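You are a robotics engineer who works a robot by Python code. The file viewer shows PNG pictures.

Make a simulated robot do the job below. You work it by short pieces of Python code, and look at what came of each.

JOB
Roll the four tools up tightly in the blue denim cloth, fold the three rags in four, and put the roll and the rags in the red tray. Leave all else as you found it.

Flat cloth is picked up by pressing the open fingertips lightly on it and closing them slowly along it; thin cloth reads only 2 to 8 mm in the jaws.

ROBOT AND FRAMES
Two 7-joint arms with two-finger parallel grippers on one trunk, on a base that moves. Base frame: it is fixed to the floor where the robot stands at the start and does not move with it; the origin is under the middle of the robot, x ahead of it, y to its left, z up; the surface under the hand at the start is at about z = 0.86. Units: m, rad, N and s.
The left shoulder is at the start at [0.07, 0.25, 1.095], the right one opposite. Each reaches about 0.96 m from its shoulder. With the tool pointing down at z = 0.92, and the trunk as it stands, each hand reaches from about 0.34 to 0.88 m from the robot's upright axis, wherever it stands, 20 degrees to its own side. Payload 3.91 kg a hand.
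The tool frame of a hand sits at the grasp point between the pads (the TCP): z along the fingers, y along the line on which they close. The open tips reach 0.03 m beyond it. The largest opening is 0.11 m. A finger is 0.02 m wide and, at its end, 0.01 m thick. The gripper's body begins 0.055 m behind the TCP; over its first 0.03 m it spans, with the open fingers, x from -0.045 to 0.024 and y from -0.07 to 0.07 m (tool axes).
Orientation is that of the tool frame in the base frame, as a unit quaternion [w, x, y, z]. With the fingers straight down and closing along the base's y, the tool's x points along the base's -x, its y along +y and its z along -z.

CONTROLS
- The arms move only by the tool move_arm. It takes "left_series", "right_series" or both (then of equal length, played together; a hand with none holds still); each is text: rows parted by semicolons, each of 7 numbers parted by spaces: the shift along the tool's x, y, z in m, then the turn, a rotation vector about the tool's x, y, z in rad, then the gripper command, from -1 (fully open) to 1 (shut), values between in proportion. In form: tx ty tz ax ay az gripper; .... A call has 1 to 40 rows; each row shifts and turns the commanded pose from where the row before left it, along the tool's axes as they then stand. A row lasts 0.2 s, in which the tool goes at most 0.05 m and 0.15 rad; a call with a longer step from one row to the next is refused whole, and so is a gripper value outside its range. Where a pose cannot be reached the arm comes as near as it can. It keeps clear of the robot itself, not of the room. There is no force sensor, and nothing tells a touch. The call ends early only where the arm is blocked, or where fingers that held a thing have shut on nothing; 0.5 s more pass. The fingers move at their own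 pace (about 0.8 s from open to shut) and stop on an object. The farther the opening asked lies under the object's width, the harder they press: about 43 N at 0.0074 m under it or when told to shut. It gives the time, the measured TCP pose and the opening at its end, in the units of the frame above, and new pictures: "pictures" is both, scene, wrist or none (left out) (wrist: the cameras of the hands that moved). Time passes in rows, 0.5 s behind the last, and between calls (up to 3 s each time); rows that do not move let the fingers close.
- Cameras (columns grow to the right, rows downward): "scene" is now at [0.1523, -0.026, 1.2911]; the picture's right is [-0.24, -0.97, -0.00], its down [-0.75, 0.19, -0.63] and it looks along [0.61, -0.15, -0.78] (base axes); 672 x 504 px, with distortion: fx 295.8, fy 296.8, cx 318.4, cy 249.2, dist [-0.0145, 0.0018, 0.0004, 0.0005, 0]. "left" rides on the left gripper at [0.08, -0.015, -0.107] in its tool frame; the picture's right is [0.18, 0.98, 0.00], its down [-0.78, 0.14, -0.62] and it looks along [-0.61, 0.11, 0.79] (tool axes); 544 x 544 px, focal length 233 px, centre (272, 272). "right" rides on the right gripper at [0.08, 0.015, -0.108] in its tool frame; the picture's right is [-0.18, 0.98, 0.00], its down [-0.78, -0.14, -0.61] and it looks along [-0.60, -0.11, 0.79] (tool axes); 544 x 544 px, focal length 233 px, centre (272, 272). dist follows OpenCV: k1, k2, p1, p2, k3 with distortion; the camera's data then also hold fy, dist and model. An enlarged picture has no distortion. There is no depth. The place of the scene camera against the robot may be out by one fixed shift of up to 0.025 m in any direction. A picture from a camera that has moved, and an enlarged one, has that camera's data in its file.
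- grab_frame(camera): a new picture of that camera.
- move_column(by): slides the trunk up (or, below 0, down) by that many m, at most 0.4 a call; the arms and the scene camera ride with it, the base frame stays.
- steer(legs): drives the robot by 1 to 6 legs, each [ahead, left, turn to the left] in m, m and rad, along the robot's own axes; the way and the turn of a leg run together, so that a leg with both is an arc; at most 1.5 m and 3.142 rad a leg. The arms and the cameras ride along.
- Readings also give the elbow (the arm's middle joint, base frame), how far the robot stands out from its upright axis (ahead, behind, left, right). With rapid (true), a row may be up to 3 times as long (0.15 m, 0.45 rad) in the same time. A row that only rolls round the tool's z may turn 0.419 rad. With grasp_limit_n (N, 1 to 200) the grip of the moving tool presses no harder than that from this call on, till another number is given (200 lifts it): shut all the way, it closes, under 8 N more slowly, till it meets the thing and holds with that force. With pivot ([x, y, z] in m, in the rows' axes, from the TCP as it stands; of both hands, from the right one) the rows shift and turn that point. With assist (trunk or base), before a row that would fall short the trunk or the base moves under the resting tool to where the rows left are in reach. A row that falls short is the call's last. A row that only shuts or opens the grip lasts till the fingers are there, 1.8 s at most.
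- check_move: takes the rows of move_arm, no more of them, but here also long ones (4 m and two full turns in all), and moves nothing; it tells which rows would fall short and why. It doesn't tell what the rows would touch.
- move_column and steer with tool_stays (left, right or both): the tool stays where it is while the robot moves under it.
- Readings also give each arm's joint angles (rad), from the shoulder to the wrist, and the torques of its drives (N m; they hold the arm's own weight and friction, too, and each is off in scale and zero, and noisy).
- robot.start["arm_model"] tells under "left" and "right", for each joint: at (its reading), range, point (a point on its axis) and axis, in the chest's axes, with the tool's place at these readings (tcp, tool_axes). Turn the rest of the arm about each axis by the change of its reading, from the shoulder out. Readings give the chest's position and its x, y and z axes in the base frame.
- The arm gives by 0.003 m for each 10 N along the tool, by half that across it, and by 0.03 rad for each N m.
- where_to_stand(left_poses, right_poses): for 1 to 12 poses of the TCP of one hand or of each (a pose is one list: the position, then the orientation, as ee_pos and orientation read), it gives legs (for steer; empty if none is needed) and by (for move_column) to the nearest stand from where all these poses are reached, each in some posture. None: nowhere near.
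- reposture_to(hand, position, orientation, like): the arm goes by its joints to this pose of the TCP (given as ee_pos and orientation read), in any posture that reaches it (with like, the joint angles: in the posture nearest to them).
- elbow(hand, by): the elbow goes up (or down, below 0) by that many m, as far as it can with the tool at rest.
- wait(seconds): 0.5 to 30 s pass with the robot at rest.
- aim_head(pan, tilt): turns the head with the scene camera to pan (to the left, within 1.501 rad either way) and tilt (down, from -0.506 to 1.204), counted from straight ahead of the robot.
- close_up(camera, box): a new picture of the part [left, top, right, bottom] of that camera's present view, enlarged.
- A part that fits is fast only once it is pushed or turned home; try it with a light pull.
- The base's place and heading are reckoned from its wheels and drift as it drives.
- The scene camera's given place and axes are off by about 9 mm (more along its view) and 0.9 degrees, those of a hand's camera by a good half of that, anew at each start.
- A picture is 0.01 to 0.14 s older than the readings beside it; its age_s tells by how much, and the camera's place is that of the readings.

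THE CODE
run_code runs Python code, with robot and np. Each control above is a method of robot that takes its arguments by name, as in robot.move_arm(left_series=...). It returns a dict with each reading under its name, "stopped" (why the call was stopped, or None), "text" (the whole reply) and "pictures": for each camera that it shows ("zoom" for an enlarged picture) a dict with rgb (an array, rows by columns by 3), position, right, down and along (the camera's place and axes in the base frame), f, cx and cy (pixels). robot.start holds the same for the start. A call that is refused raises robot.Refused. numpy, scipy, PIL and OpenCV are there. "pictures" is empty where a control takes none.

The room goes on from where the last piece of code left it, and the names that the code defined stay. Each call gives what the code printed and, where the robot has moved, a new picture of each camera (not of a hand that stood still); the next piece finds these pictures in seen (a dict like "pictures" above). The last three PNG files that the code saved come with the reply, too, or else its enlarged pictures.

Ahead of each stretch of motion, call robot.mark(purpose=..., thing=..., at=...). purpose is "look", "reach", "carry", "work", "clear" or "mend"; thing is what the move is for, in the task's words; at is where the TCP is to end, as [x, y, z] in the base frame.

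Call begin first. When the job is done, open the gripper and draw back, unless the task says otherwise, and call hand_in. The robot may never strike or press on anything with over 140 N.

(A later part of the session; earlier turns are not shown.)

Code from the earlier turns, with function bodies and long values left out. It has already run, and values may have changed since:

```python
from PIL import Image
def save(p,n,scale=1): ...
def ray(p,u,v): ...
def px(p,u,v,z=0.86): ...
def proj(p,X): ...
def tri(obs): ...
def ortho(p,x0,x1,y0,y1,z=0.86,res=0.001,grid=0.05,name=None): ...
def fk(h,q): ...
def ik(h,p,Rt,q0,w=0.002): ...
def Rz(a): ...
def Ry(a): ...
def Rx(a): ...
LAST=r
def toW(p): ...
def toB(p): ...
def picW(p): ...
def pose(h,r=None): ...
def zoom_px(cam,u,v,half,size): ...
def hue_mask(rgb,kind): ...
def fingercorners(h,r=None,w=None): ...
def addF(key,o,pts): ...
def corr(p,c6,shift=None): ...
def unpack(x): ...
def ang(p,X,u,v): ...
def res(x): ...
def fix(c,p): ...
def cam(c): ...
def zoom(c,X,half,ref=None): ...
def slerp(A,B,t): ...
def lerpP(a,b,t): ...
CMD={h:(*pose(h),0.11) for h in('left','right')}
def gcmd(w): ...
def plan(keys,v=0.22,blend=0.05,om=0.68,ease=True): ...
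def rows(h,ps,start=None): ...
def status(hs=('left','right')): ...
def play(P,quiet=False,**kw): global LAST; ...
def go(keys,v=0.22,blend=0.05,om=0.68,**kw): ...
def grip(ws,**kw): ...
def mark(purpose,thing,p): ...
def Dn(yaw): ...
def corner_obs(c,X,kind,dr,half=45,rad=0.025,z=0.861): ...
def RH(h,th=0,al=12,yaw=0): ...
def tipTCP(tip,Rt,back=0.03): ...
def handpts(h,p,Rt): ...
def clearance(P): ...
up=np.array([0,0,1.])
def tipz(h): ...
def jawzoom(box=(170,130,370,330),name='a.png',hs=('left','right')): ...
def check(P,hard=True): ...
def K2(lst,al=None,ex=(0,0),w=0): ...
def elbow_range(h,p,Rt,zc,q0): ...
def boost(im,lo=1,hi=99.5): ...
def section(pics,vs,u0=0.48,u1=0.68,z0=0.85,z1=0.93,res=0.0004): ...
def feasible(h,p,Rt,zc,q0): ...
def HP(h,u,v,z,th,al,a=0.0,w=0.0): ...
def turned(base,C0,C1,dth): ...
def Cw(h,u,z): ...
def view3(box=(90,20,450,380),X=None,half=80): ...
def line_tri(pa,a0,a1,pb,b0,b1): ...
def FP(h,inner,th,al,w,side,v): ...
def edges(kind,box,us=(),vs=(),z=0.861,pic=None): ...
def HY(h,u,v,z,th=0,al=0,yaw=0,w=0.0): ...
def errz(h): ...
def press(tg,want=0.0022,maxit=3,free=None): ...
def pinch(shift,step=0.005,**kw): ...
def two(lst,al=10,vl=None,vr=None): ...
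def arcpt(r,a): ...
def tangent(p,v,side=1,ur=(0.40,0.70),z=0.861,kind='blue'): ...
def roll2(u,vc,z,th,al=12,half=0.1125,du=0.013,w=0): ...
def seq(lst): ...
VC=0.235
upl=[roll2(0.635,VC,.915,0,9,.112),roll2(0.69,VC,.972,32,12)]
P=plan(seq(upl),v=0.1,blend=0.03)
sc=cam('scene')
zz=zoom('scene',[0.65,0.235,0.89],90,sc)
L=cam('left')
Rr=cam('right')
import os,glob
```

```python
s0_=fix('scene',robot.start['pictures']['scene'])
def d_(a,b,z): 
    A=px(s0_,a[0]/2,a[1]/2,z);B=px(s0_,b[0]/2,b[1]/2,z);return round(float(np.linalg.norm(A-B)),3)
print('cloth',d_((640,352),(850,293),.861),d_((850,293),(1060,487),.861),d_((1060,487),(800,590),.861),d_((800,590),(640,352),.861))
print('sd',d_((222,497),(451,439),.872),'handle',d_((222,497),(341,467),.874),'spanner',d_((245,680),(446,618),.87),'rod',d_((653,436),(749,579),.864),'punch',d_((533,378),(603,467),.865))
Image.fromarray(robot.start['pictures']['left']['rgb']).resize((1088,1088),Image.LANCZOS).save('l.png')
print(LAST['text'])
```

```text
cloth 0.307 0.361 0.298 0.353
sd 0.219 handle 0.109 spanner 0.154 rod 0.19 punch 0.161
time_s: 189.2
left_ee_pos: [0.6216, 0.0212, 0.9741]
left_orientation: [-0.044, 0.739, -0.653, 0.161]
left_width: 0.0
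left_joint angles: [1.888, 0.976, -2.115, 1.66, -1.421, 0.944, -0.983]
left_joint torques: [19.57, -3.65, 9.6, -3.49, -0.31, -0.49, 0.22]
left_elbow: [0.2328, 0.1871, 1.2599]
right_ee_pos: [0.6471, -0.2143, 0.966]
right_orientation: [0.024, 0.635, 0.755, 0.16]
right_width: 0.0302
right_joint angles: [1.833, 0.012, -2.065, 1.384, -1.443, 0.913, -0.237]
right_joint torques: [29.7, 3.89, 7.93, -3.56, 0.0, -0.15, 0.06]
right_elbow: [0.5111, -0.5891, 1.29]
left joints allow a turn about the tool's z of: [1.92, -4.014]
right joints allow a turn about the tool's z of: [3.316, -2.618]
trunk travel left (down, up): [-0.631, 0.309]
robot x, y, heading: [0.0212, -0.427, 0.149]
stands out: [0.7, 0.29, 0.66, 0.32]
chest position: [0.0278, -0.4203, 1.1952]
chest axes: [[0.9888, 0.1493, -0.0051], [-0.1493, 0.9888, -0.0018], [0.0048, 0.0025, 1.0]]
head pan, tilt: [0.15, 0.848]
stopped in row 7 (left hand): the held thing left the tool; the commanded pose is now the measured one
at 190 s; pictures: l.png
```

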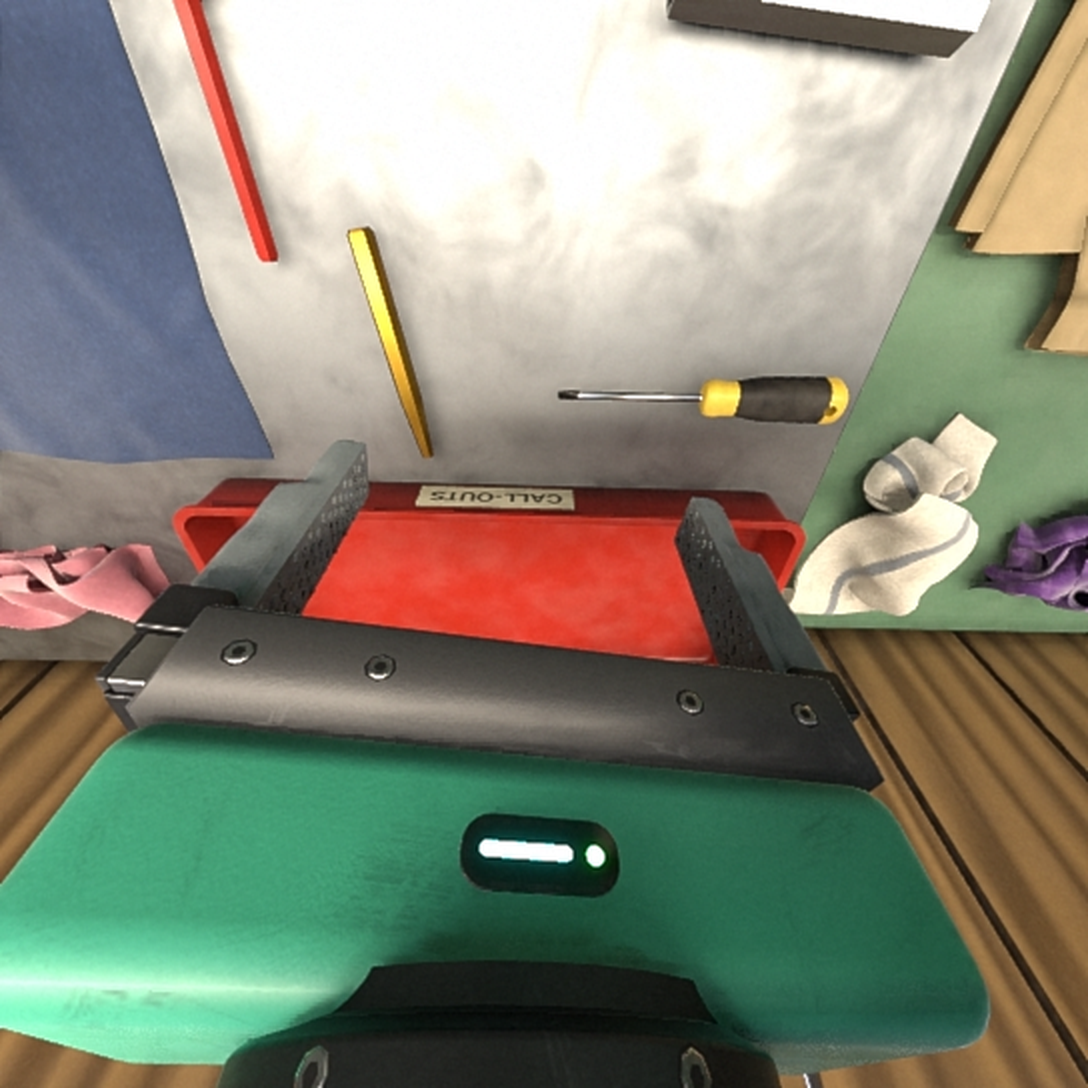

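View /tmp/c.png

```text
The path /tmp/c.png does not exist. Please provide a valid path.
```

```python
for h in('left','right'): CMD[h]=(*pose(h),0)
k=[HY('right',0.668,0.113,0.90,8,10),HY('right',0.672,0.108,0.872,0,8)]
P=plan({'right':k},v=0.08,blend=0.02);check(P);print(clearance(P))
mark('mend','blue denim cloth roll',k[-1][0])
play(P)
sc=cam('scene');zz=zoom('scene',[0.65,0.235,0.89],90,sc);save(zz,'b.png',1.5)
L=cam('left');Rr=cam('right')
save(L,'l.png',1.5);save(Rr,'r.png',1.5)
```

```text
0.074
rows 6 t 191.3
right p [0.6709 0.1037 0.9024] err mm [-1.1 -0.1  2.2] rot [-0.002 -0.003 -0.001] w 0.0302 q [ 1.63 -0.03 -2.    1.07 -1.23  1.11 -0.56] tq [28.1  1.6  5.2 -1.4  0.3  0.2  0. ]
at 191 s; pictures: scene, right, b.png, l.png, r.png
```

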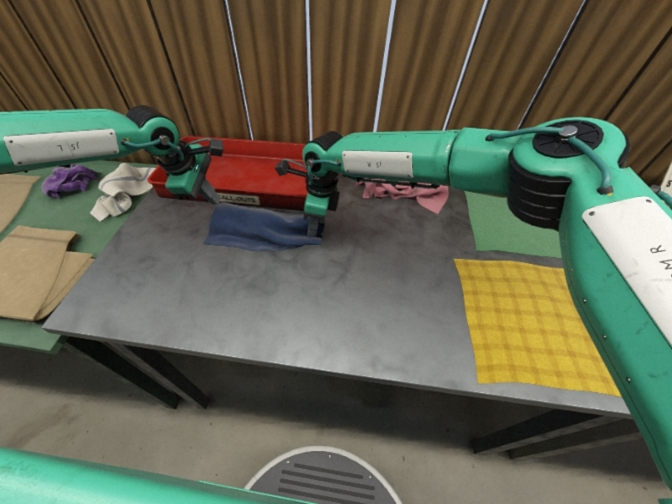

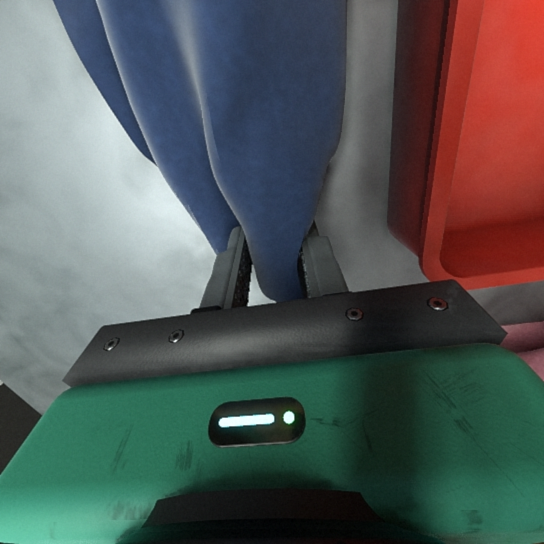

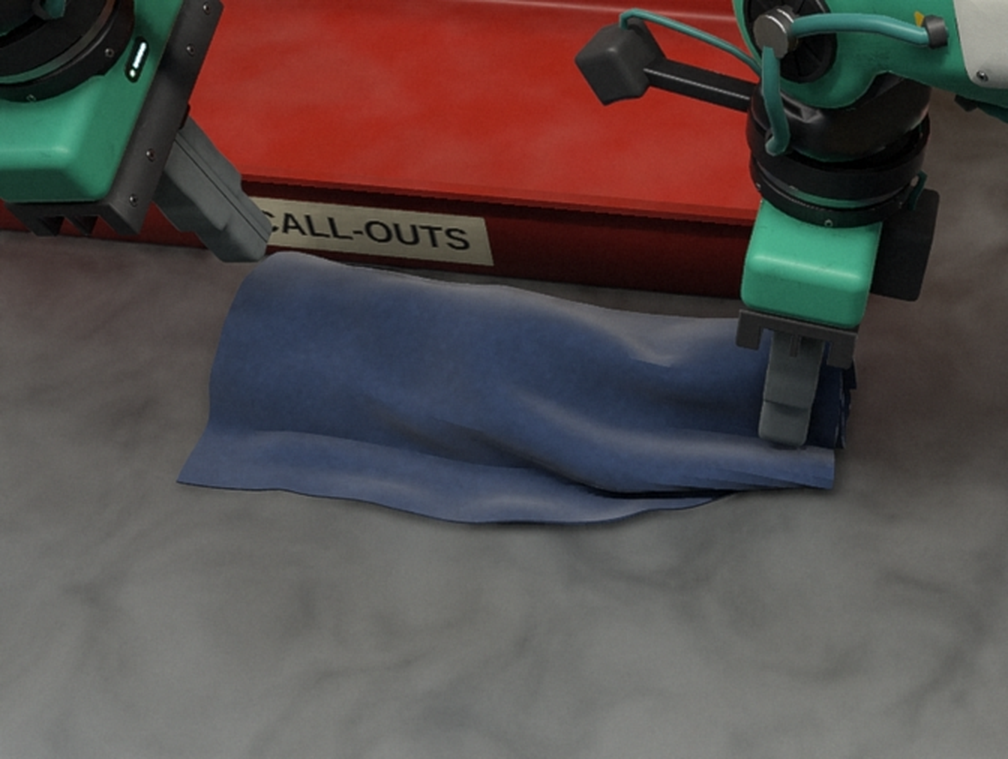

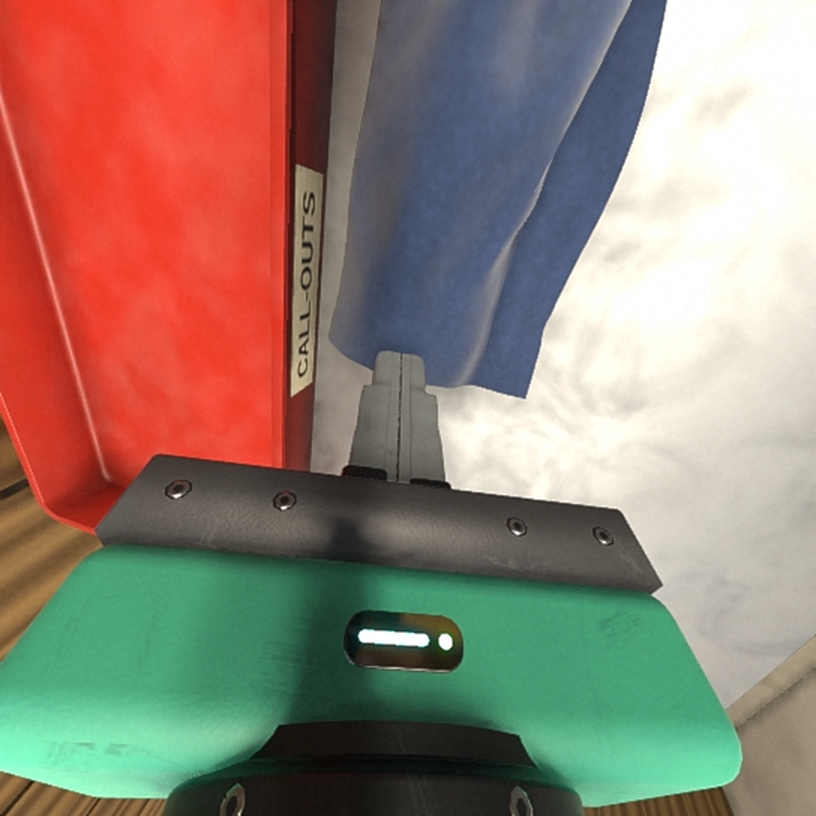

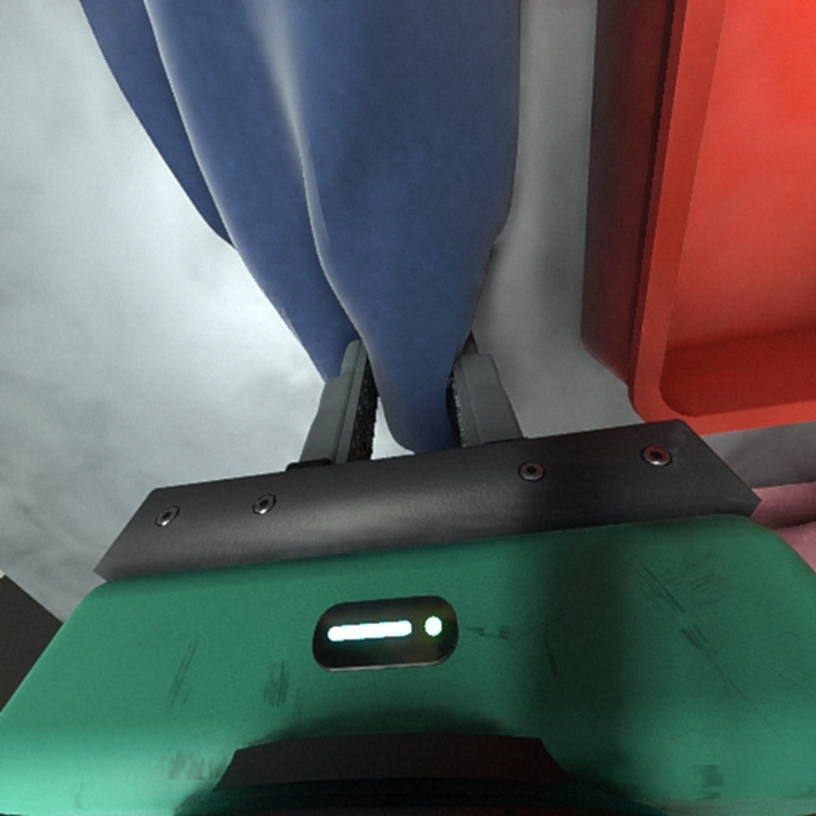

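```python
a=ortho(zz,0.55,0.76,0.06,0.42,z=0.862,res=0.0004,grid=0.02,name='a.png')
a=ortho(L,0.55,0.76,0.06,0.42,z=0.862,res=0.0004,grid=0.02,name='b.png')
edges('blue',(0.55,0.76,0.06,0.42),us=(0.61,0.63),vs=(0.36,0.34,0.32,0.30,0.26,0.22),pic=zz)
edges('blue',(0.55,0.76,0.06,0.42),us=(0.61,0.63),vs=(0.36,0.34,0.32,0.30,0.26,0.22),pic=L)
z3=zoom('scene',[0.66,0.09,0.885],30,sc);Image.fromarray(boost(z3['rgb'])).save('c.png')
```

```text
u 0.61 v edges 0.3760 0.1555
u 0.63 v edges 0.3770 0.1050
v 0.36 u edges 0.7320 0.5935
v 0.34 u edges 0.7285 0.5945
v 0.32 u edges 0.7315 0.5960
v 0.3 u edges 0.7290 0.5955
v 0.26 u edges 0.7250 0.5910
v 0.22 u edges 0.7175 0.5925
u 0.61 v edges 0.3750 0.1880
u 0.63 v edges 0.3745 0.1965
v 0.36 u edges 0.7135 0.5960
v 0.34 u edges 0.7135 0.5975
v 0.32 u edges 0.7115 0.5980
v 0.3 u edges 0.7025 0.5960
v 0.26 u edges 0.6970 0.5905
v 0.22 u edges 0.6940 0.5895
at 191 s; pictures: a.png, b.png, c.png
```

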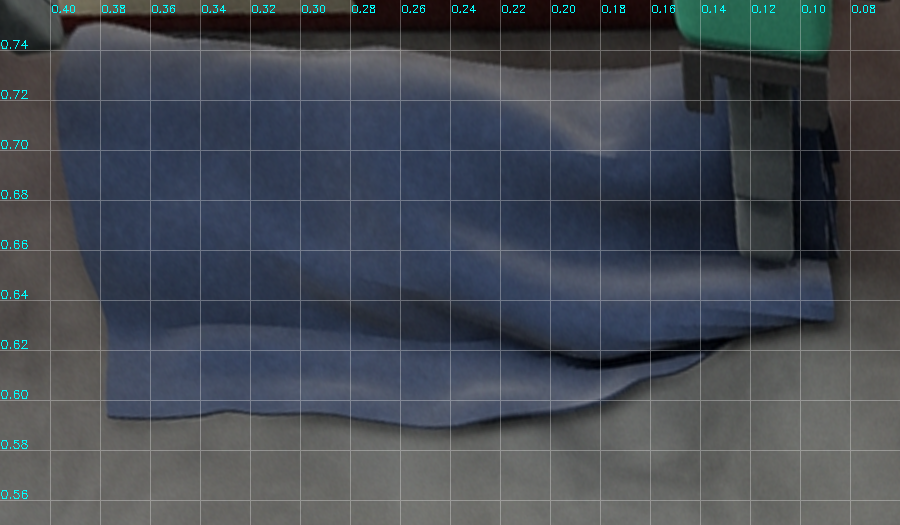

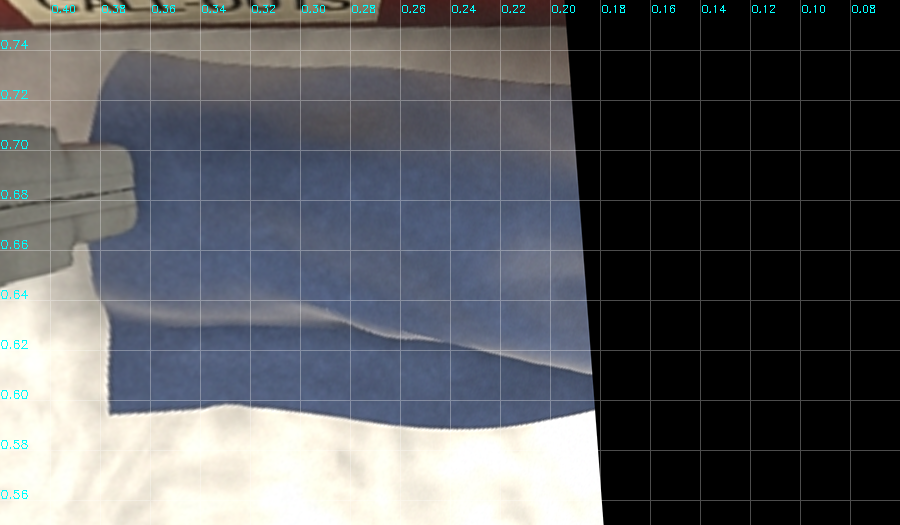

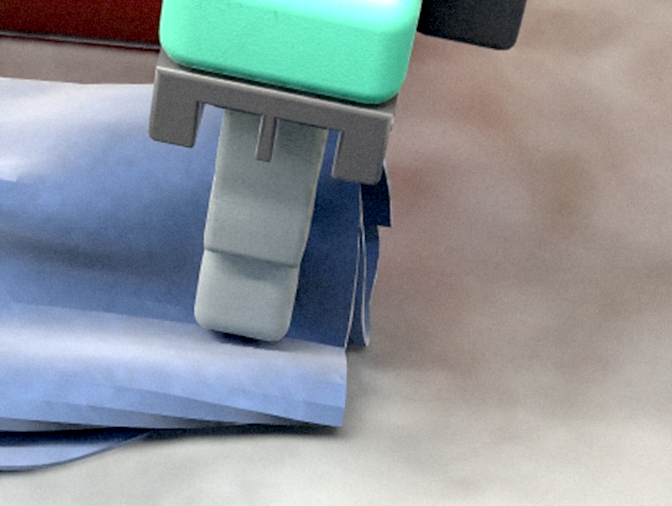

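```python
tg=HY('left',0.613,0.325,0.860,0,5,0,0.022)
pre=(tg[0]+0.02*up,tg[1],tg[2])
P=plan({'left':[HY('left',0.625,0.33,0.92,3,6,0,0.022),pre]},v=0.15,blend=0.03);check(P);print(clearance(P))
mark('mend','blue denim cloth',tg[0])
play(P,quiet=True,grasp_limit_n=200)
press({'left':tg})
pinch({'left':[1,0,0]})
Z=jawzoom(hs=('left',))
```

```text
0.061
held back mm {'left': np.float64(0.5)} {'left': array([0.6125, 0.3238, 0.8661])}
held back mm {'left': np.float64(3.1)} {'left': array([0.6125, 0.3236, 0.866 ])}
rows 5 t 195.7
left p [0.6234 0.3258 0.8962] err mm [-0.6 -1.8  4.5] rot [0.001 0.002 0.001] w 0.0008 q [ 1.78  0.84 -2.17  1.6  -1.35  1.08 -0.91] tq [17.3 -2.6  6.7 -3.5 -0.5 -0.5  0.1]
at 196 s; pictures: scene, left, a.png
```

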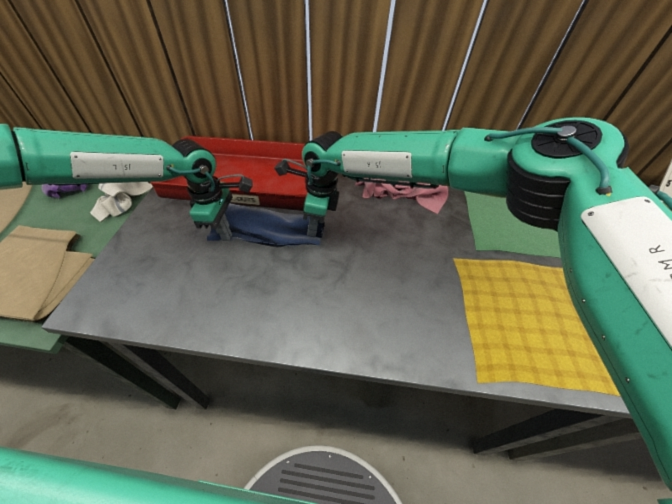

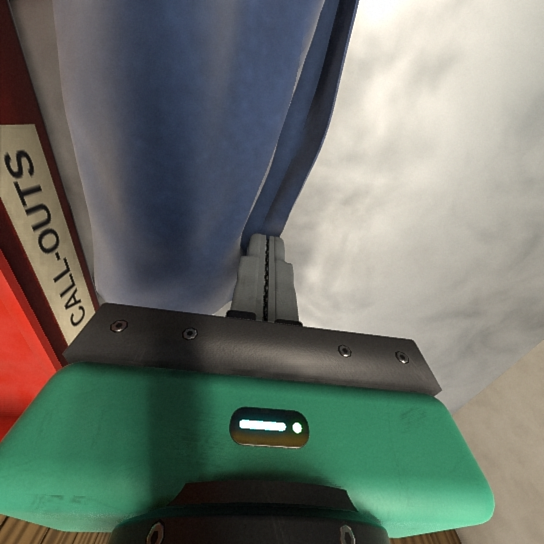

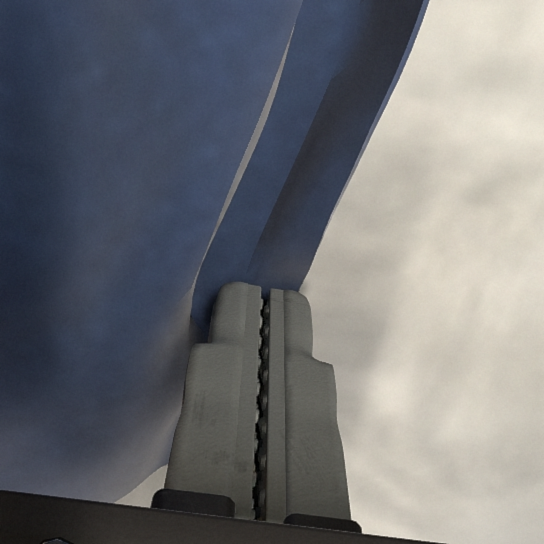

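```python
k=[HY('left',0.615,0.325,0.872,0,5),HY('left',0.565,0.325,0.885,10,5)]
mark('mend','blue denim cloth',k[-1][0])
go({'left':k},v=0.07,blend=0.01)
sc=cam('scene');zz=zoom('scene',[0.63,0.235,0.89],90,sc);save(zz,'b.png',1.5)
L=cam('left');save(L,'l.png',1.5)
```

```text
rows 7 t 197.6
left p [0.5598 0.3264 0.92  ] err mm [-0.  -1.2  1.1] rot [-0.    -0.001  0.003] w 0.0006 q [ 1.85  1.04 -2.16  1.95 -1.66  1.02 -0.67] tq [16.4 -3.6  9.3 -2.  -0.3 -0.1  0.1]
at 198 s; pictures: scene, left, b.png, l.png
```

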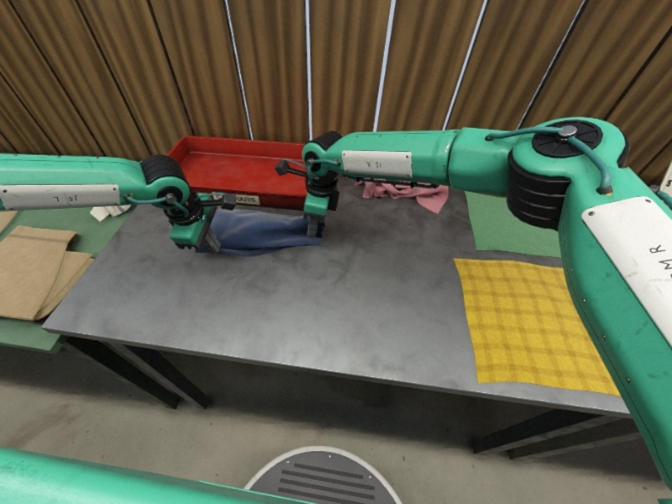

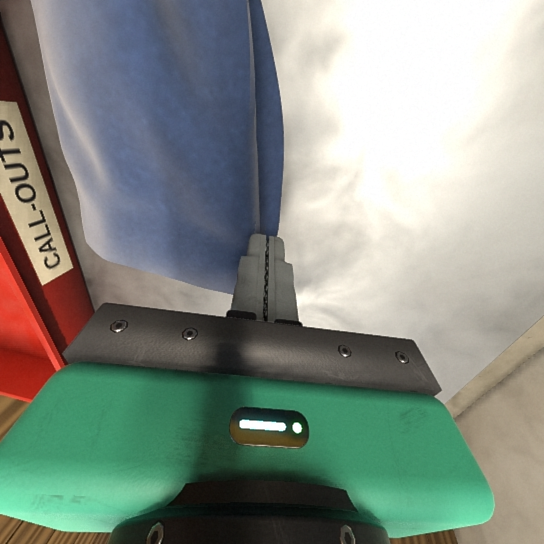

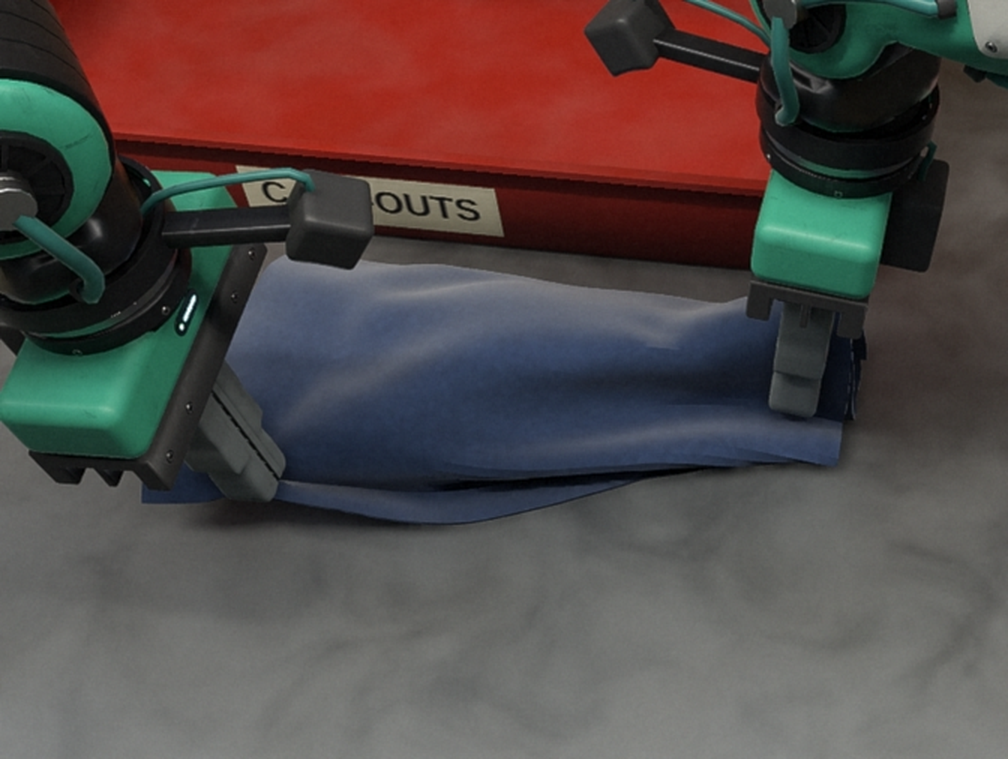

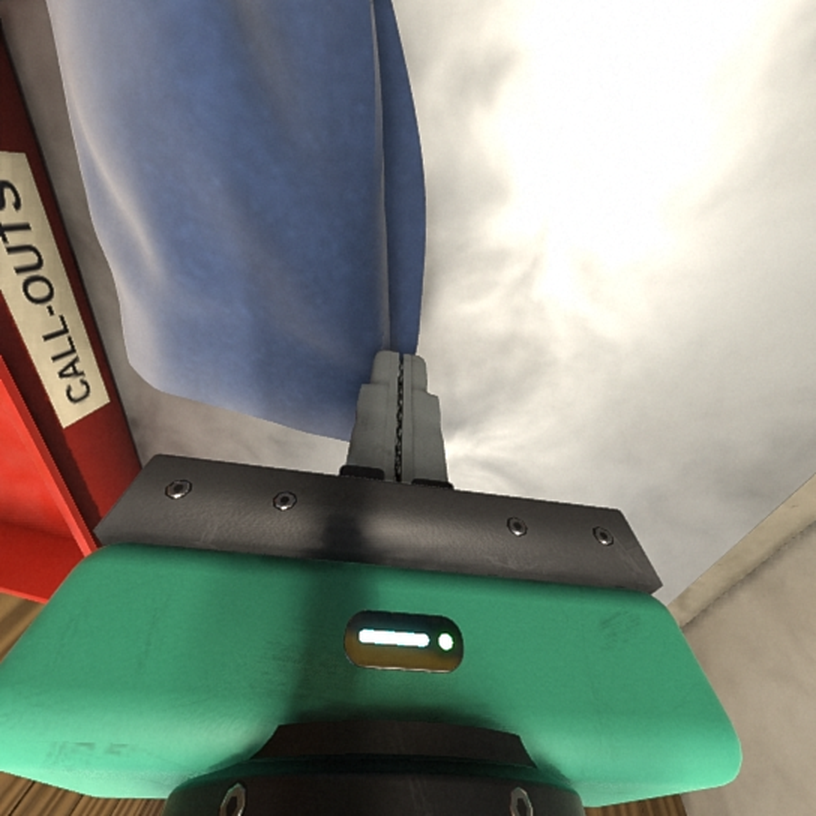

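```python
K={'left':[HY('left',0.385,0.32,0.885,-5,5)],'right':[HY('right',0.515,0.108,0.874,0,8)]}
P=plan(K,v=0.09);check(P);print(clearance(P))
mark('mend','blue denim cloth roll',K['left'][-1][0])
play(P)
sc=cam('scene');zz=zoom('scene',[0.48,0.235,0.89],100,sc);save(zz,'b.png',1.5)
L=cam('left');save(L,'l.png',1.5)
```

```text
0.099
rows 11 t 200.3
left p [0.3874 0.3212 0.9207] err mm [-0.3 -1.4  1.4] rot [ 0.001 -0.003  0.001] w 0.0006 q [ 1.82  1.28 -2.13  2.31 -1.62  1.26 -0.56] tq [10.8 -2.9  6.2  0.  -0.   0.1  0.2]
right p [0.5141 0.1038 0.9026] err mm [-0.9  0.   0.4] rot [-0.002 -0.003  0.002] w 0.0302 q [ 1.77  0.05 -2.07  1.65 -1.38  0.93 -0.08] tq [25.5  3.2  7.1 -1.3  0.3  0.4  0.1]
at 200 s; pictures: scene, right, left, b.png, l.png
```

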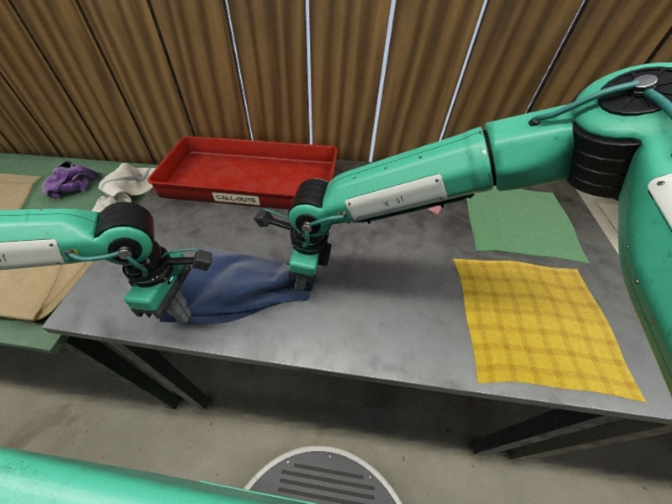

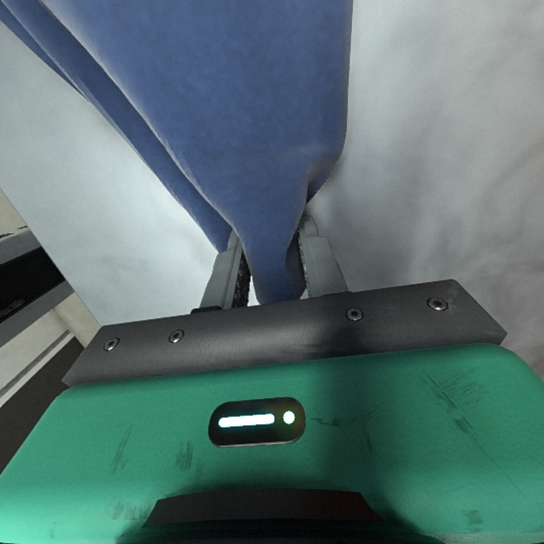

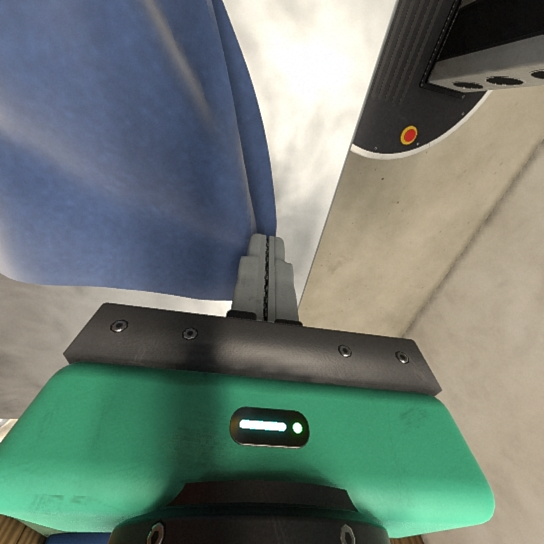

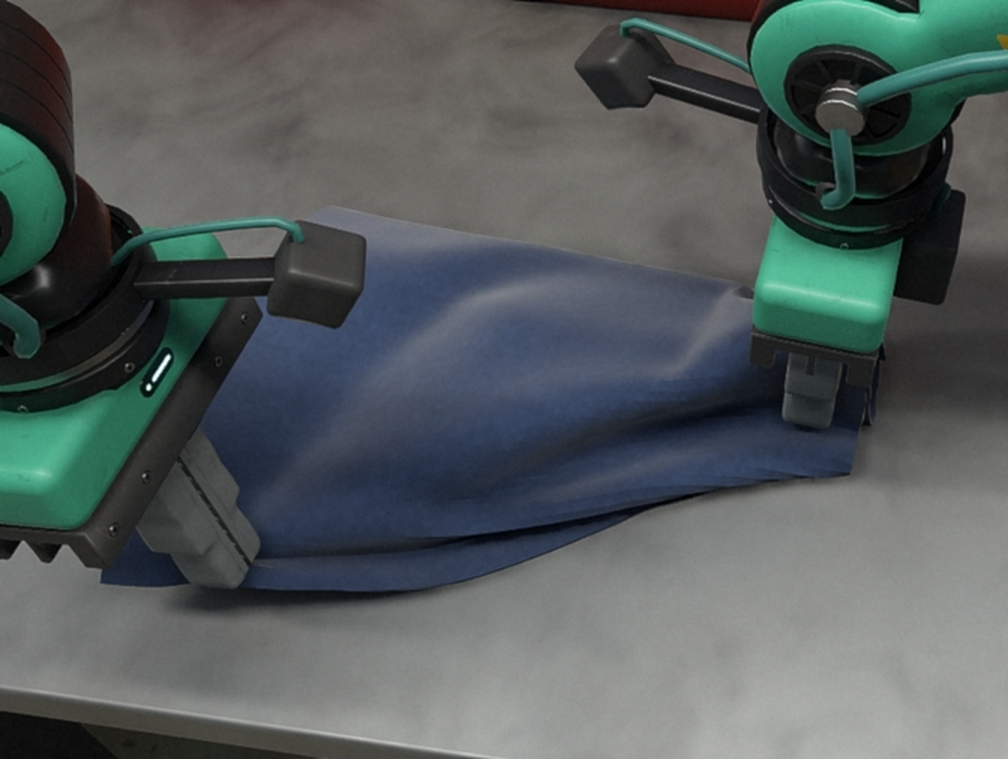

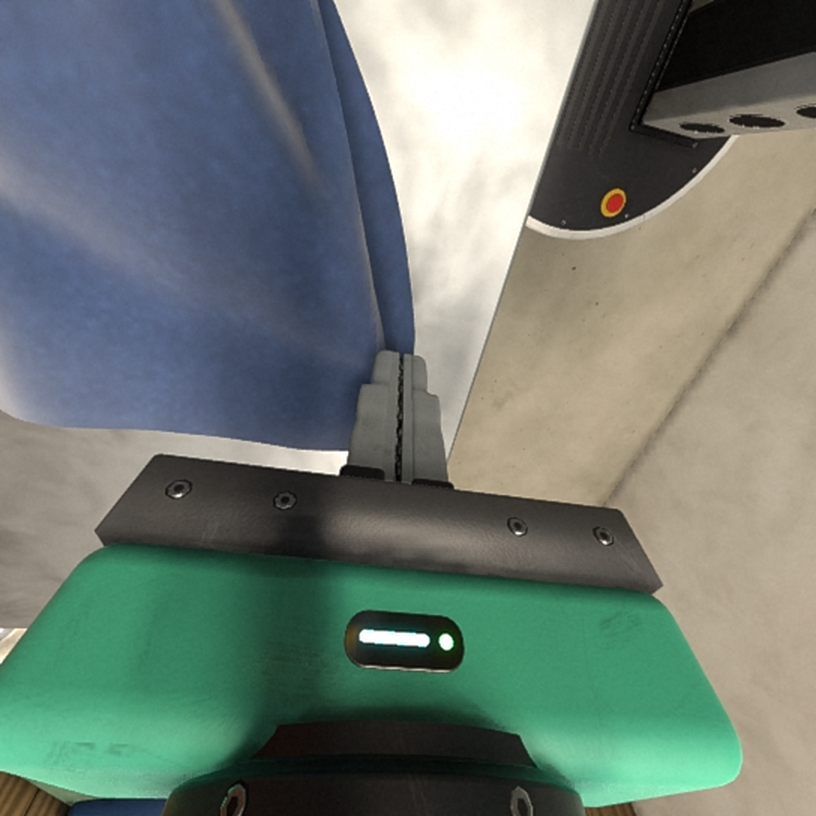

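```python
k=[HY('right',0.515,0.108,0.876,0,8,0,0.046),HY('right',0.51,0.11,0.93,0,8,0,0.046),HY('right',0.46,0.135,0.935,0,10,0,0.024)]
CMD['right']=(CMD['right'][0],CMD['right'][1],0.028)
P=plan({'right':k},v=[0.05,0.12,0.12],blend=[0,0.02]);check(P);print(clearance(P))
mark('mend','blue denim cloth',k[-1][0])
play(P)
sc=cam('scene');zz=zoom('scene',[0.48,0.235,0.89],100,sc);save(zz,'b.png',1.5)
Rr=cam('right');save(Rr,'r.png',1.5)
```

```text
0.056
rows 7 t 202.7
right p [0.4588 0.1292 0.9631] err mm [-1.2 -0.6  0.1] rot [-0.004  0.001  0.002] w 0.0243 q [ 1.88  0.03 -2.    1.78 -1.34  0.94  0.06] tq [23.5  3.7  6.7 -1.1  0.2  0.  -0. ]
at 203 s; pictures: scene, right, b.png, r.png
```

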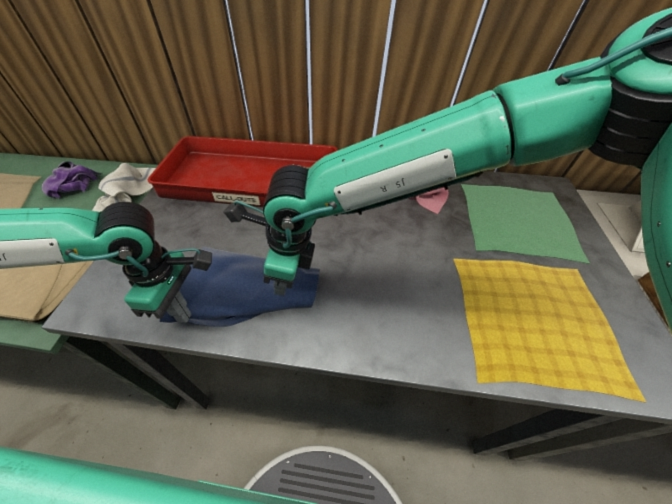

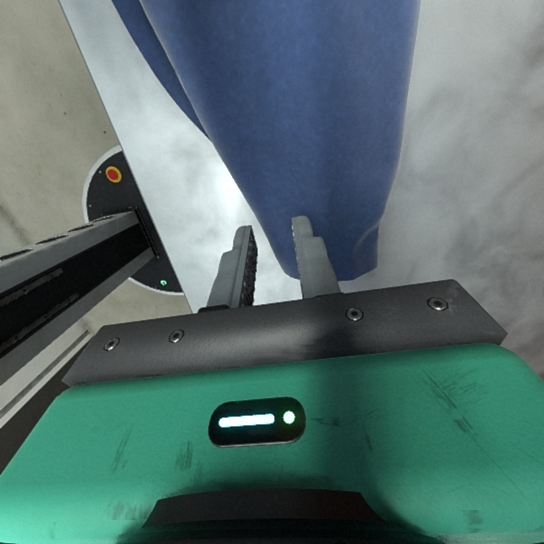

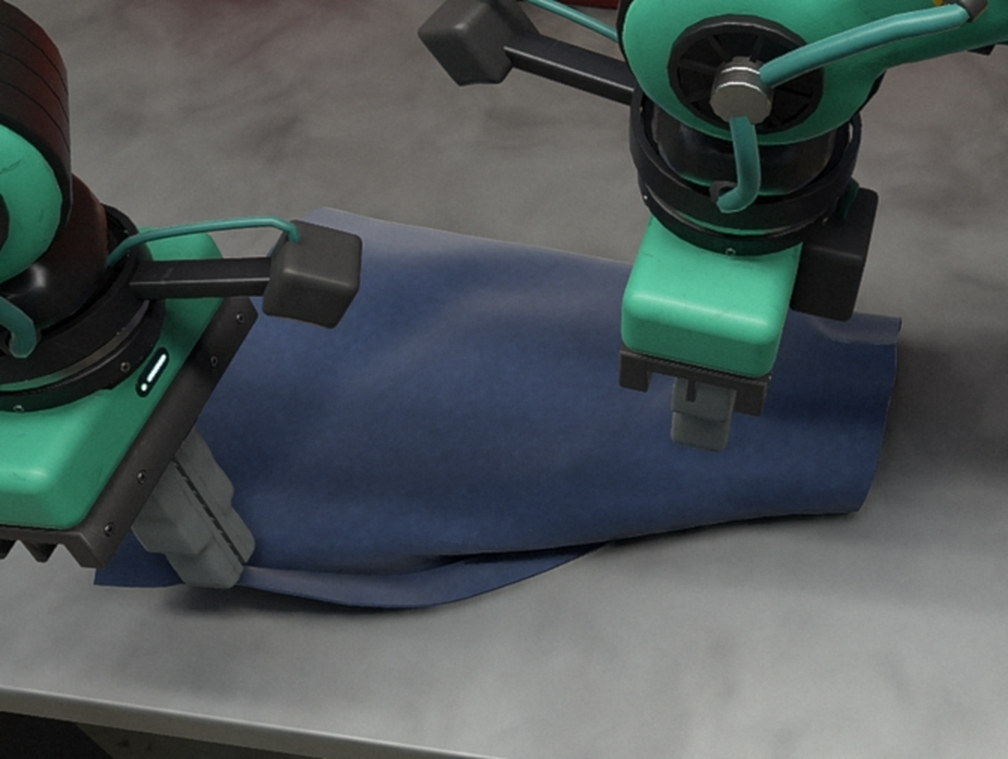

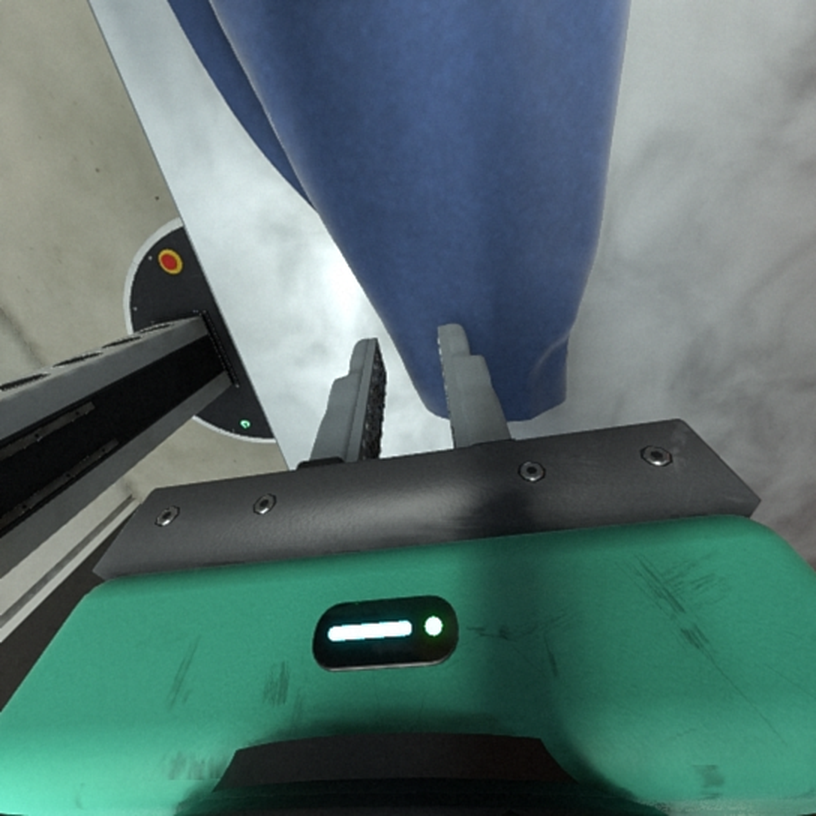

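```python
K={'left':[HY('left',0.40,0.32,0.95,0,5),HY('left',0.48,0.32,1.015,0,5)],'right':[HY('right',0.46,0.09,0.98,0,10,0,0.04),HY('right',0.49,0.085,1.02,0,12,0,0.05)]}
P=plan(K,v=0.12,blend=0.04);check(P);print(clearance(P))
mark('mend','blue denim cloth',K['left'][-1][0])
play(P)
sc=cam('scene');zz=zoom('scene',[0.48,0.235,0.92],115,sc);save(zz,'b.png',1.5)
Rr=cam('right');save(Rr,'r.png',1.5)
```

```text
0.059
rows 8 t 204.9
left p [0.4795 0.3209 1.0511] err mm [-0.5 -1.7  1.7] rot [ 0.004 -0.001  0.002] w 0.0006 q [ 2.04  1.16 -1.98  2.12 -1.36  1.43 -0.67] tq [14.2 -5.5  8.3 -3.  -0.3 -0.4  0.2]
right p [0.4887 0.0779 1.0483] err mm [-1.3 -0.8  0.5] rot [-0.002  0.004  0.003] w 0.0485 q [ 1.98  0.22 -1.91  1.83 -1.21  1.04 -0.09] tq [23.2  1.8  6.8 -1.4  0.3  0.   0. ]
at 205 s; pictures: scene, right, left, b.png, r.png
```

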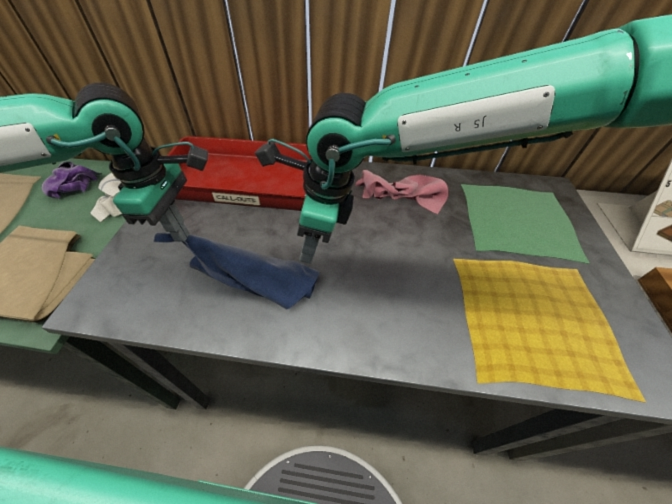

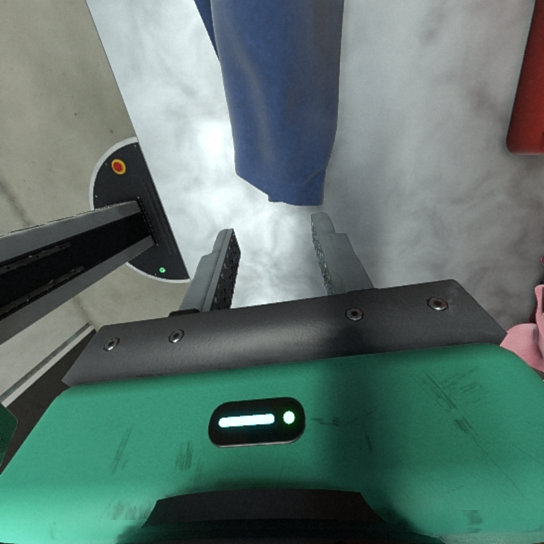

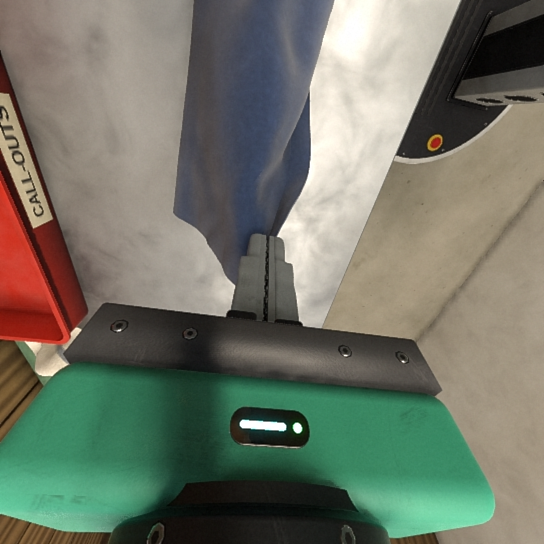

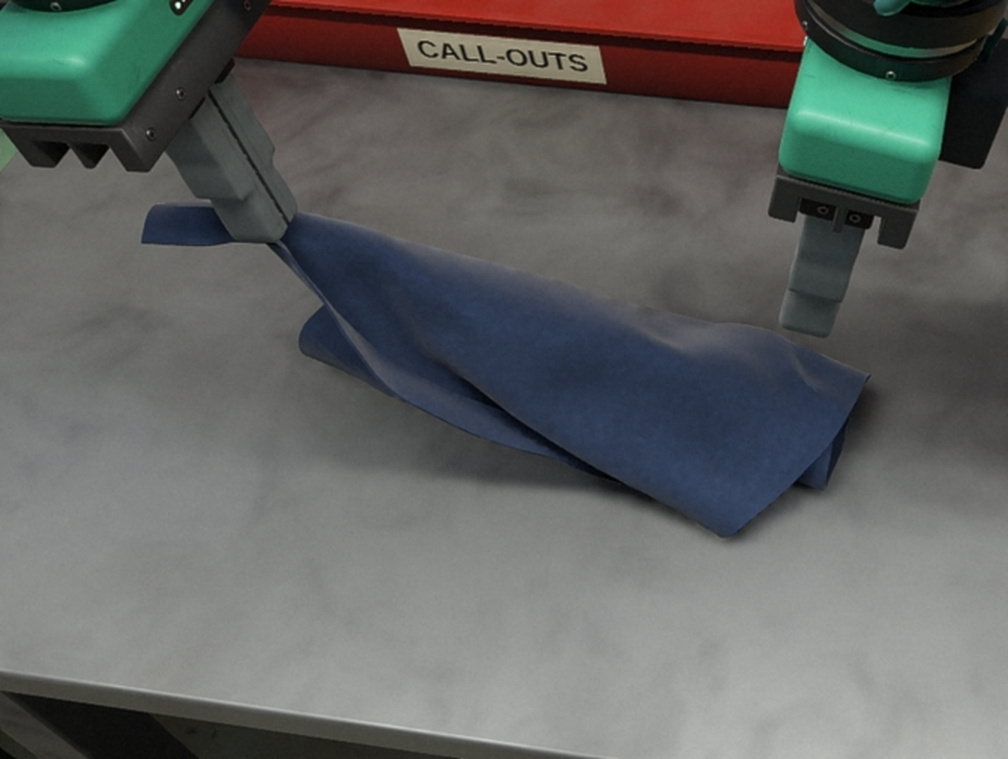

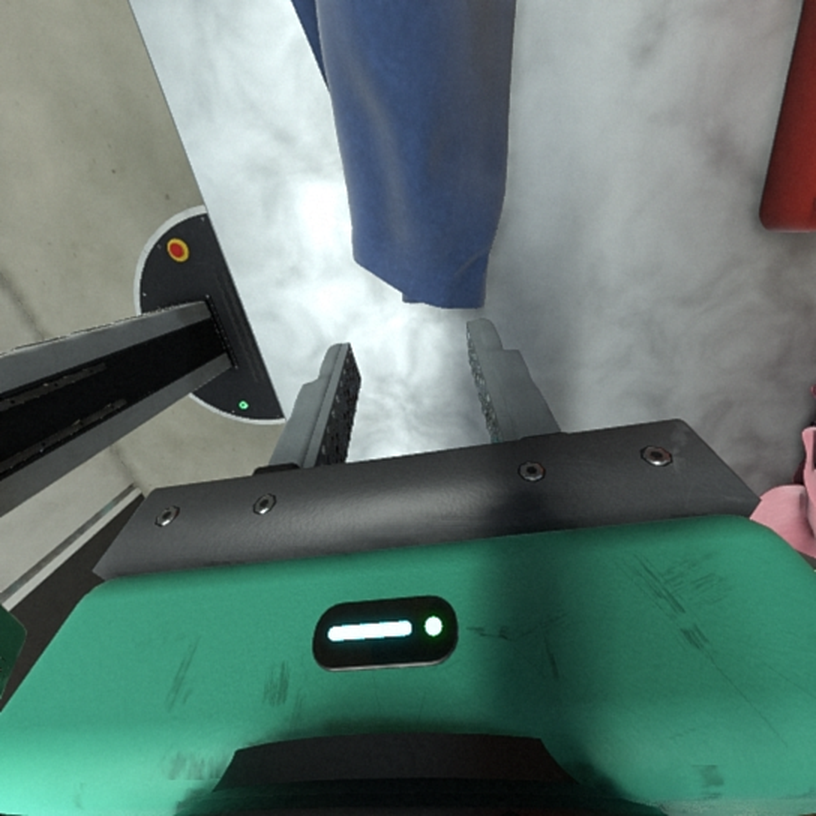

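```python
K={'left':[HY('left',0.56,0.305,1.06,5,5),HY('left',0.645,0.315,1.035,15,5)],'right':[HY('right',0.50,0.065,1.02,0,12,0,0.05),HY('right',0.52,0.055,1.02,0,14,0,0.05)]}
P=plan(K,v=0.12,blend=0.04);check(P);print(clearance(P))
mark('mend','blue denim cloth',K['left'][-1][0])
play(P)
sc=cam('scene');zz=zoom('scene',[0.54,0.22,0.92],105,sc);save(zz,'b.png',1.5)
Rr=cam('right');L=cam('left');save(L,'l.png',1.5)
```

```text
0.072
rows 9 t 207.1
left p [0.6365 0.3165 1.0701] err mm [-0.7 -1.1  1.7] rot [-0.    -0.001  0.003] w 0.0006 q [ 1.97  0.96 -1.95  1.77 -1.49  1.23 -0.8 ] tq [19.  -4.4  9.9 -4.1 -0.6 -0.6  0.2]
right p [0.5188 0.047  1.048 ] err mm [-1.2 -0.8  0.4] rot [ 0.002 -0.003 -0.001] w 0.0485 q [ 1.95  0.3  -1.91  1.81 -1.22  1.04 -0.19] tq [23.6  1.   7.1 -1.5  0.4  0.   0. ]
at 207 s; pictures: scene, right, left, b.png, l.png
```

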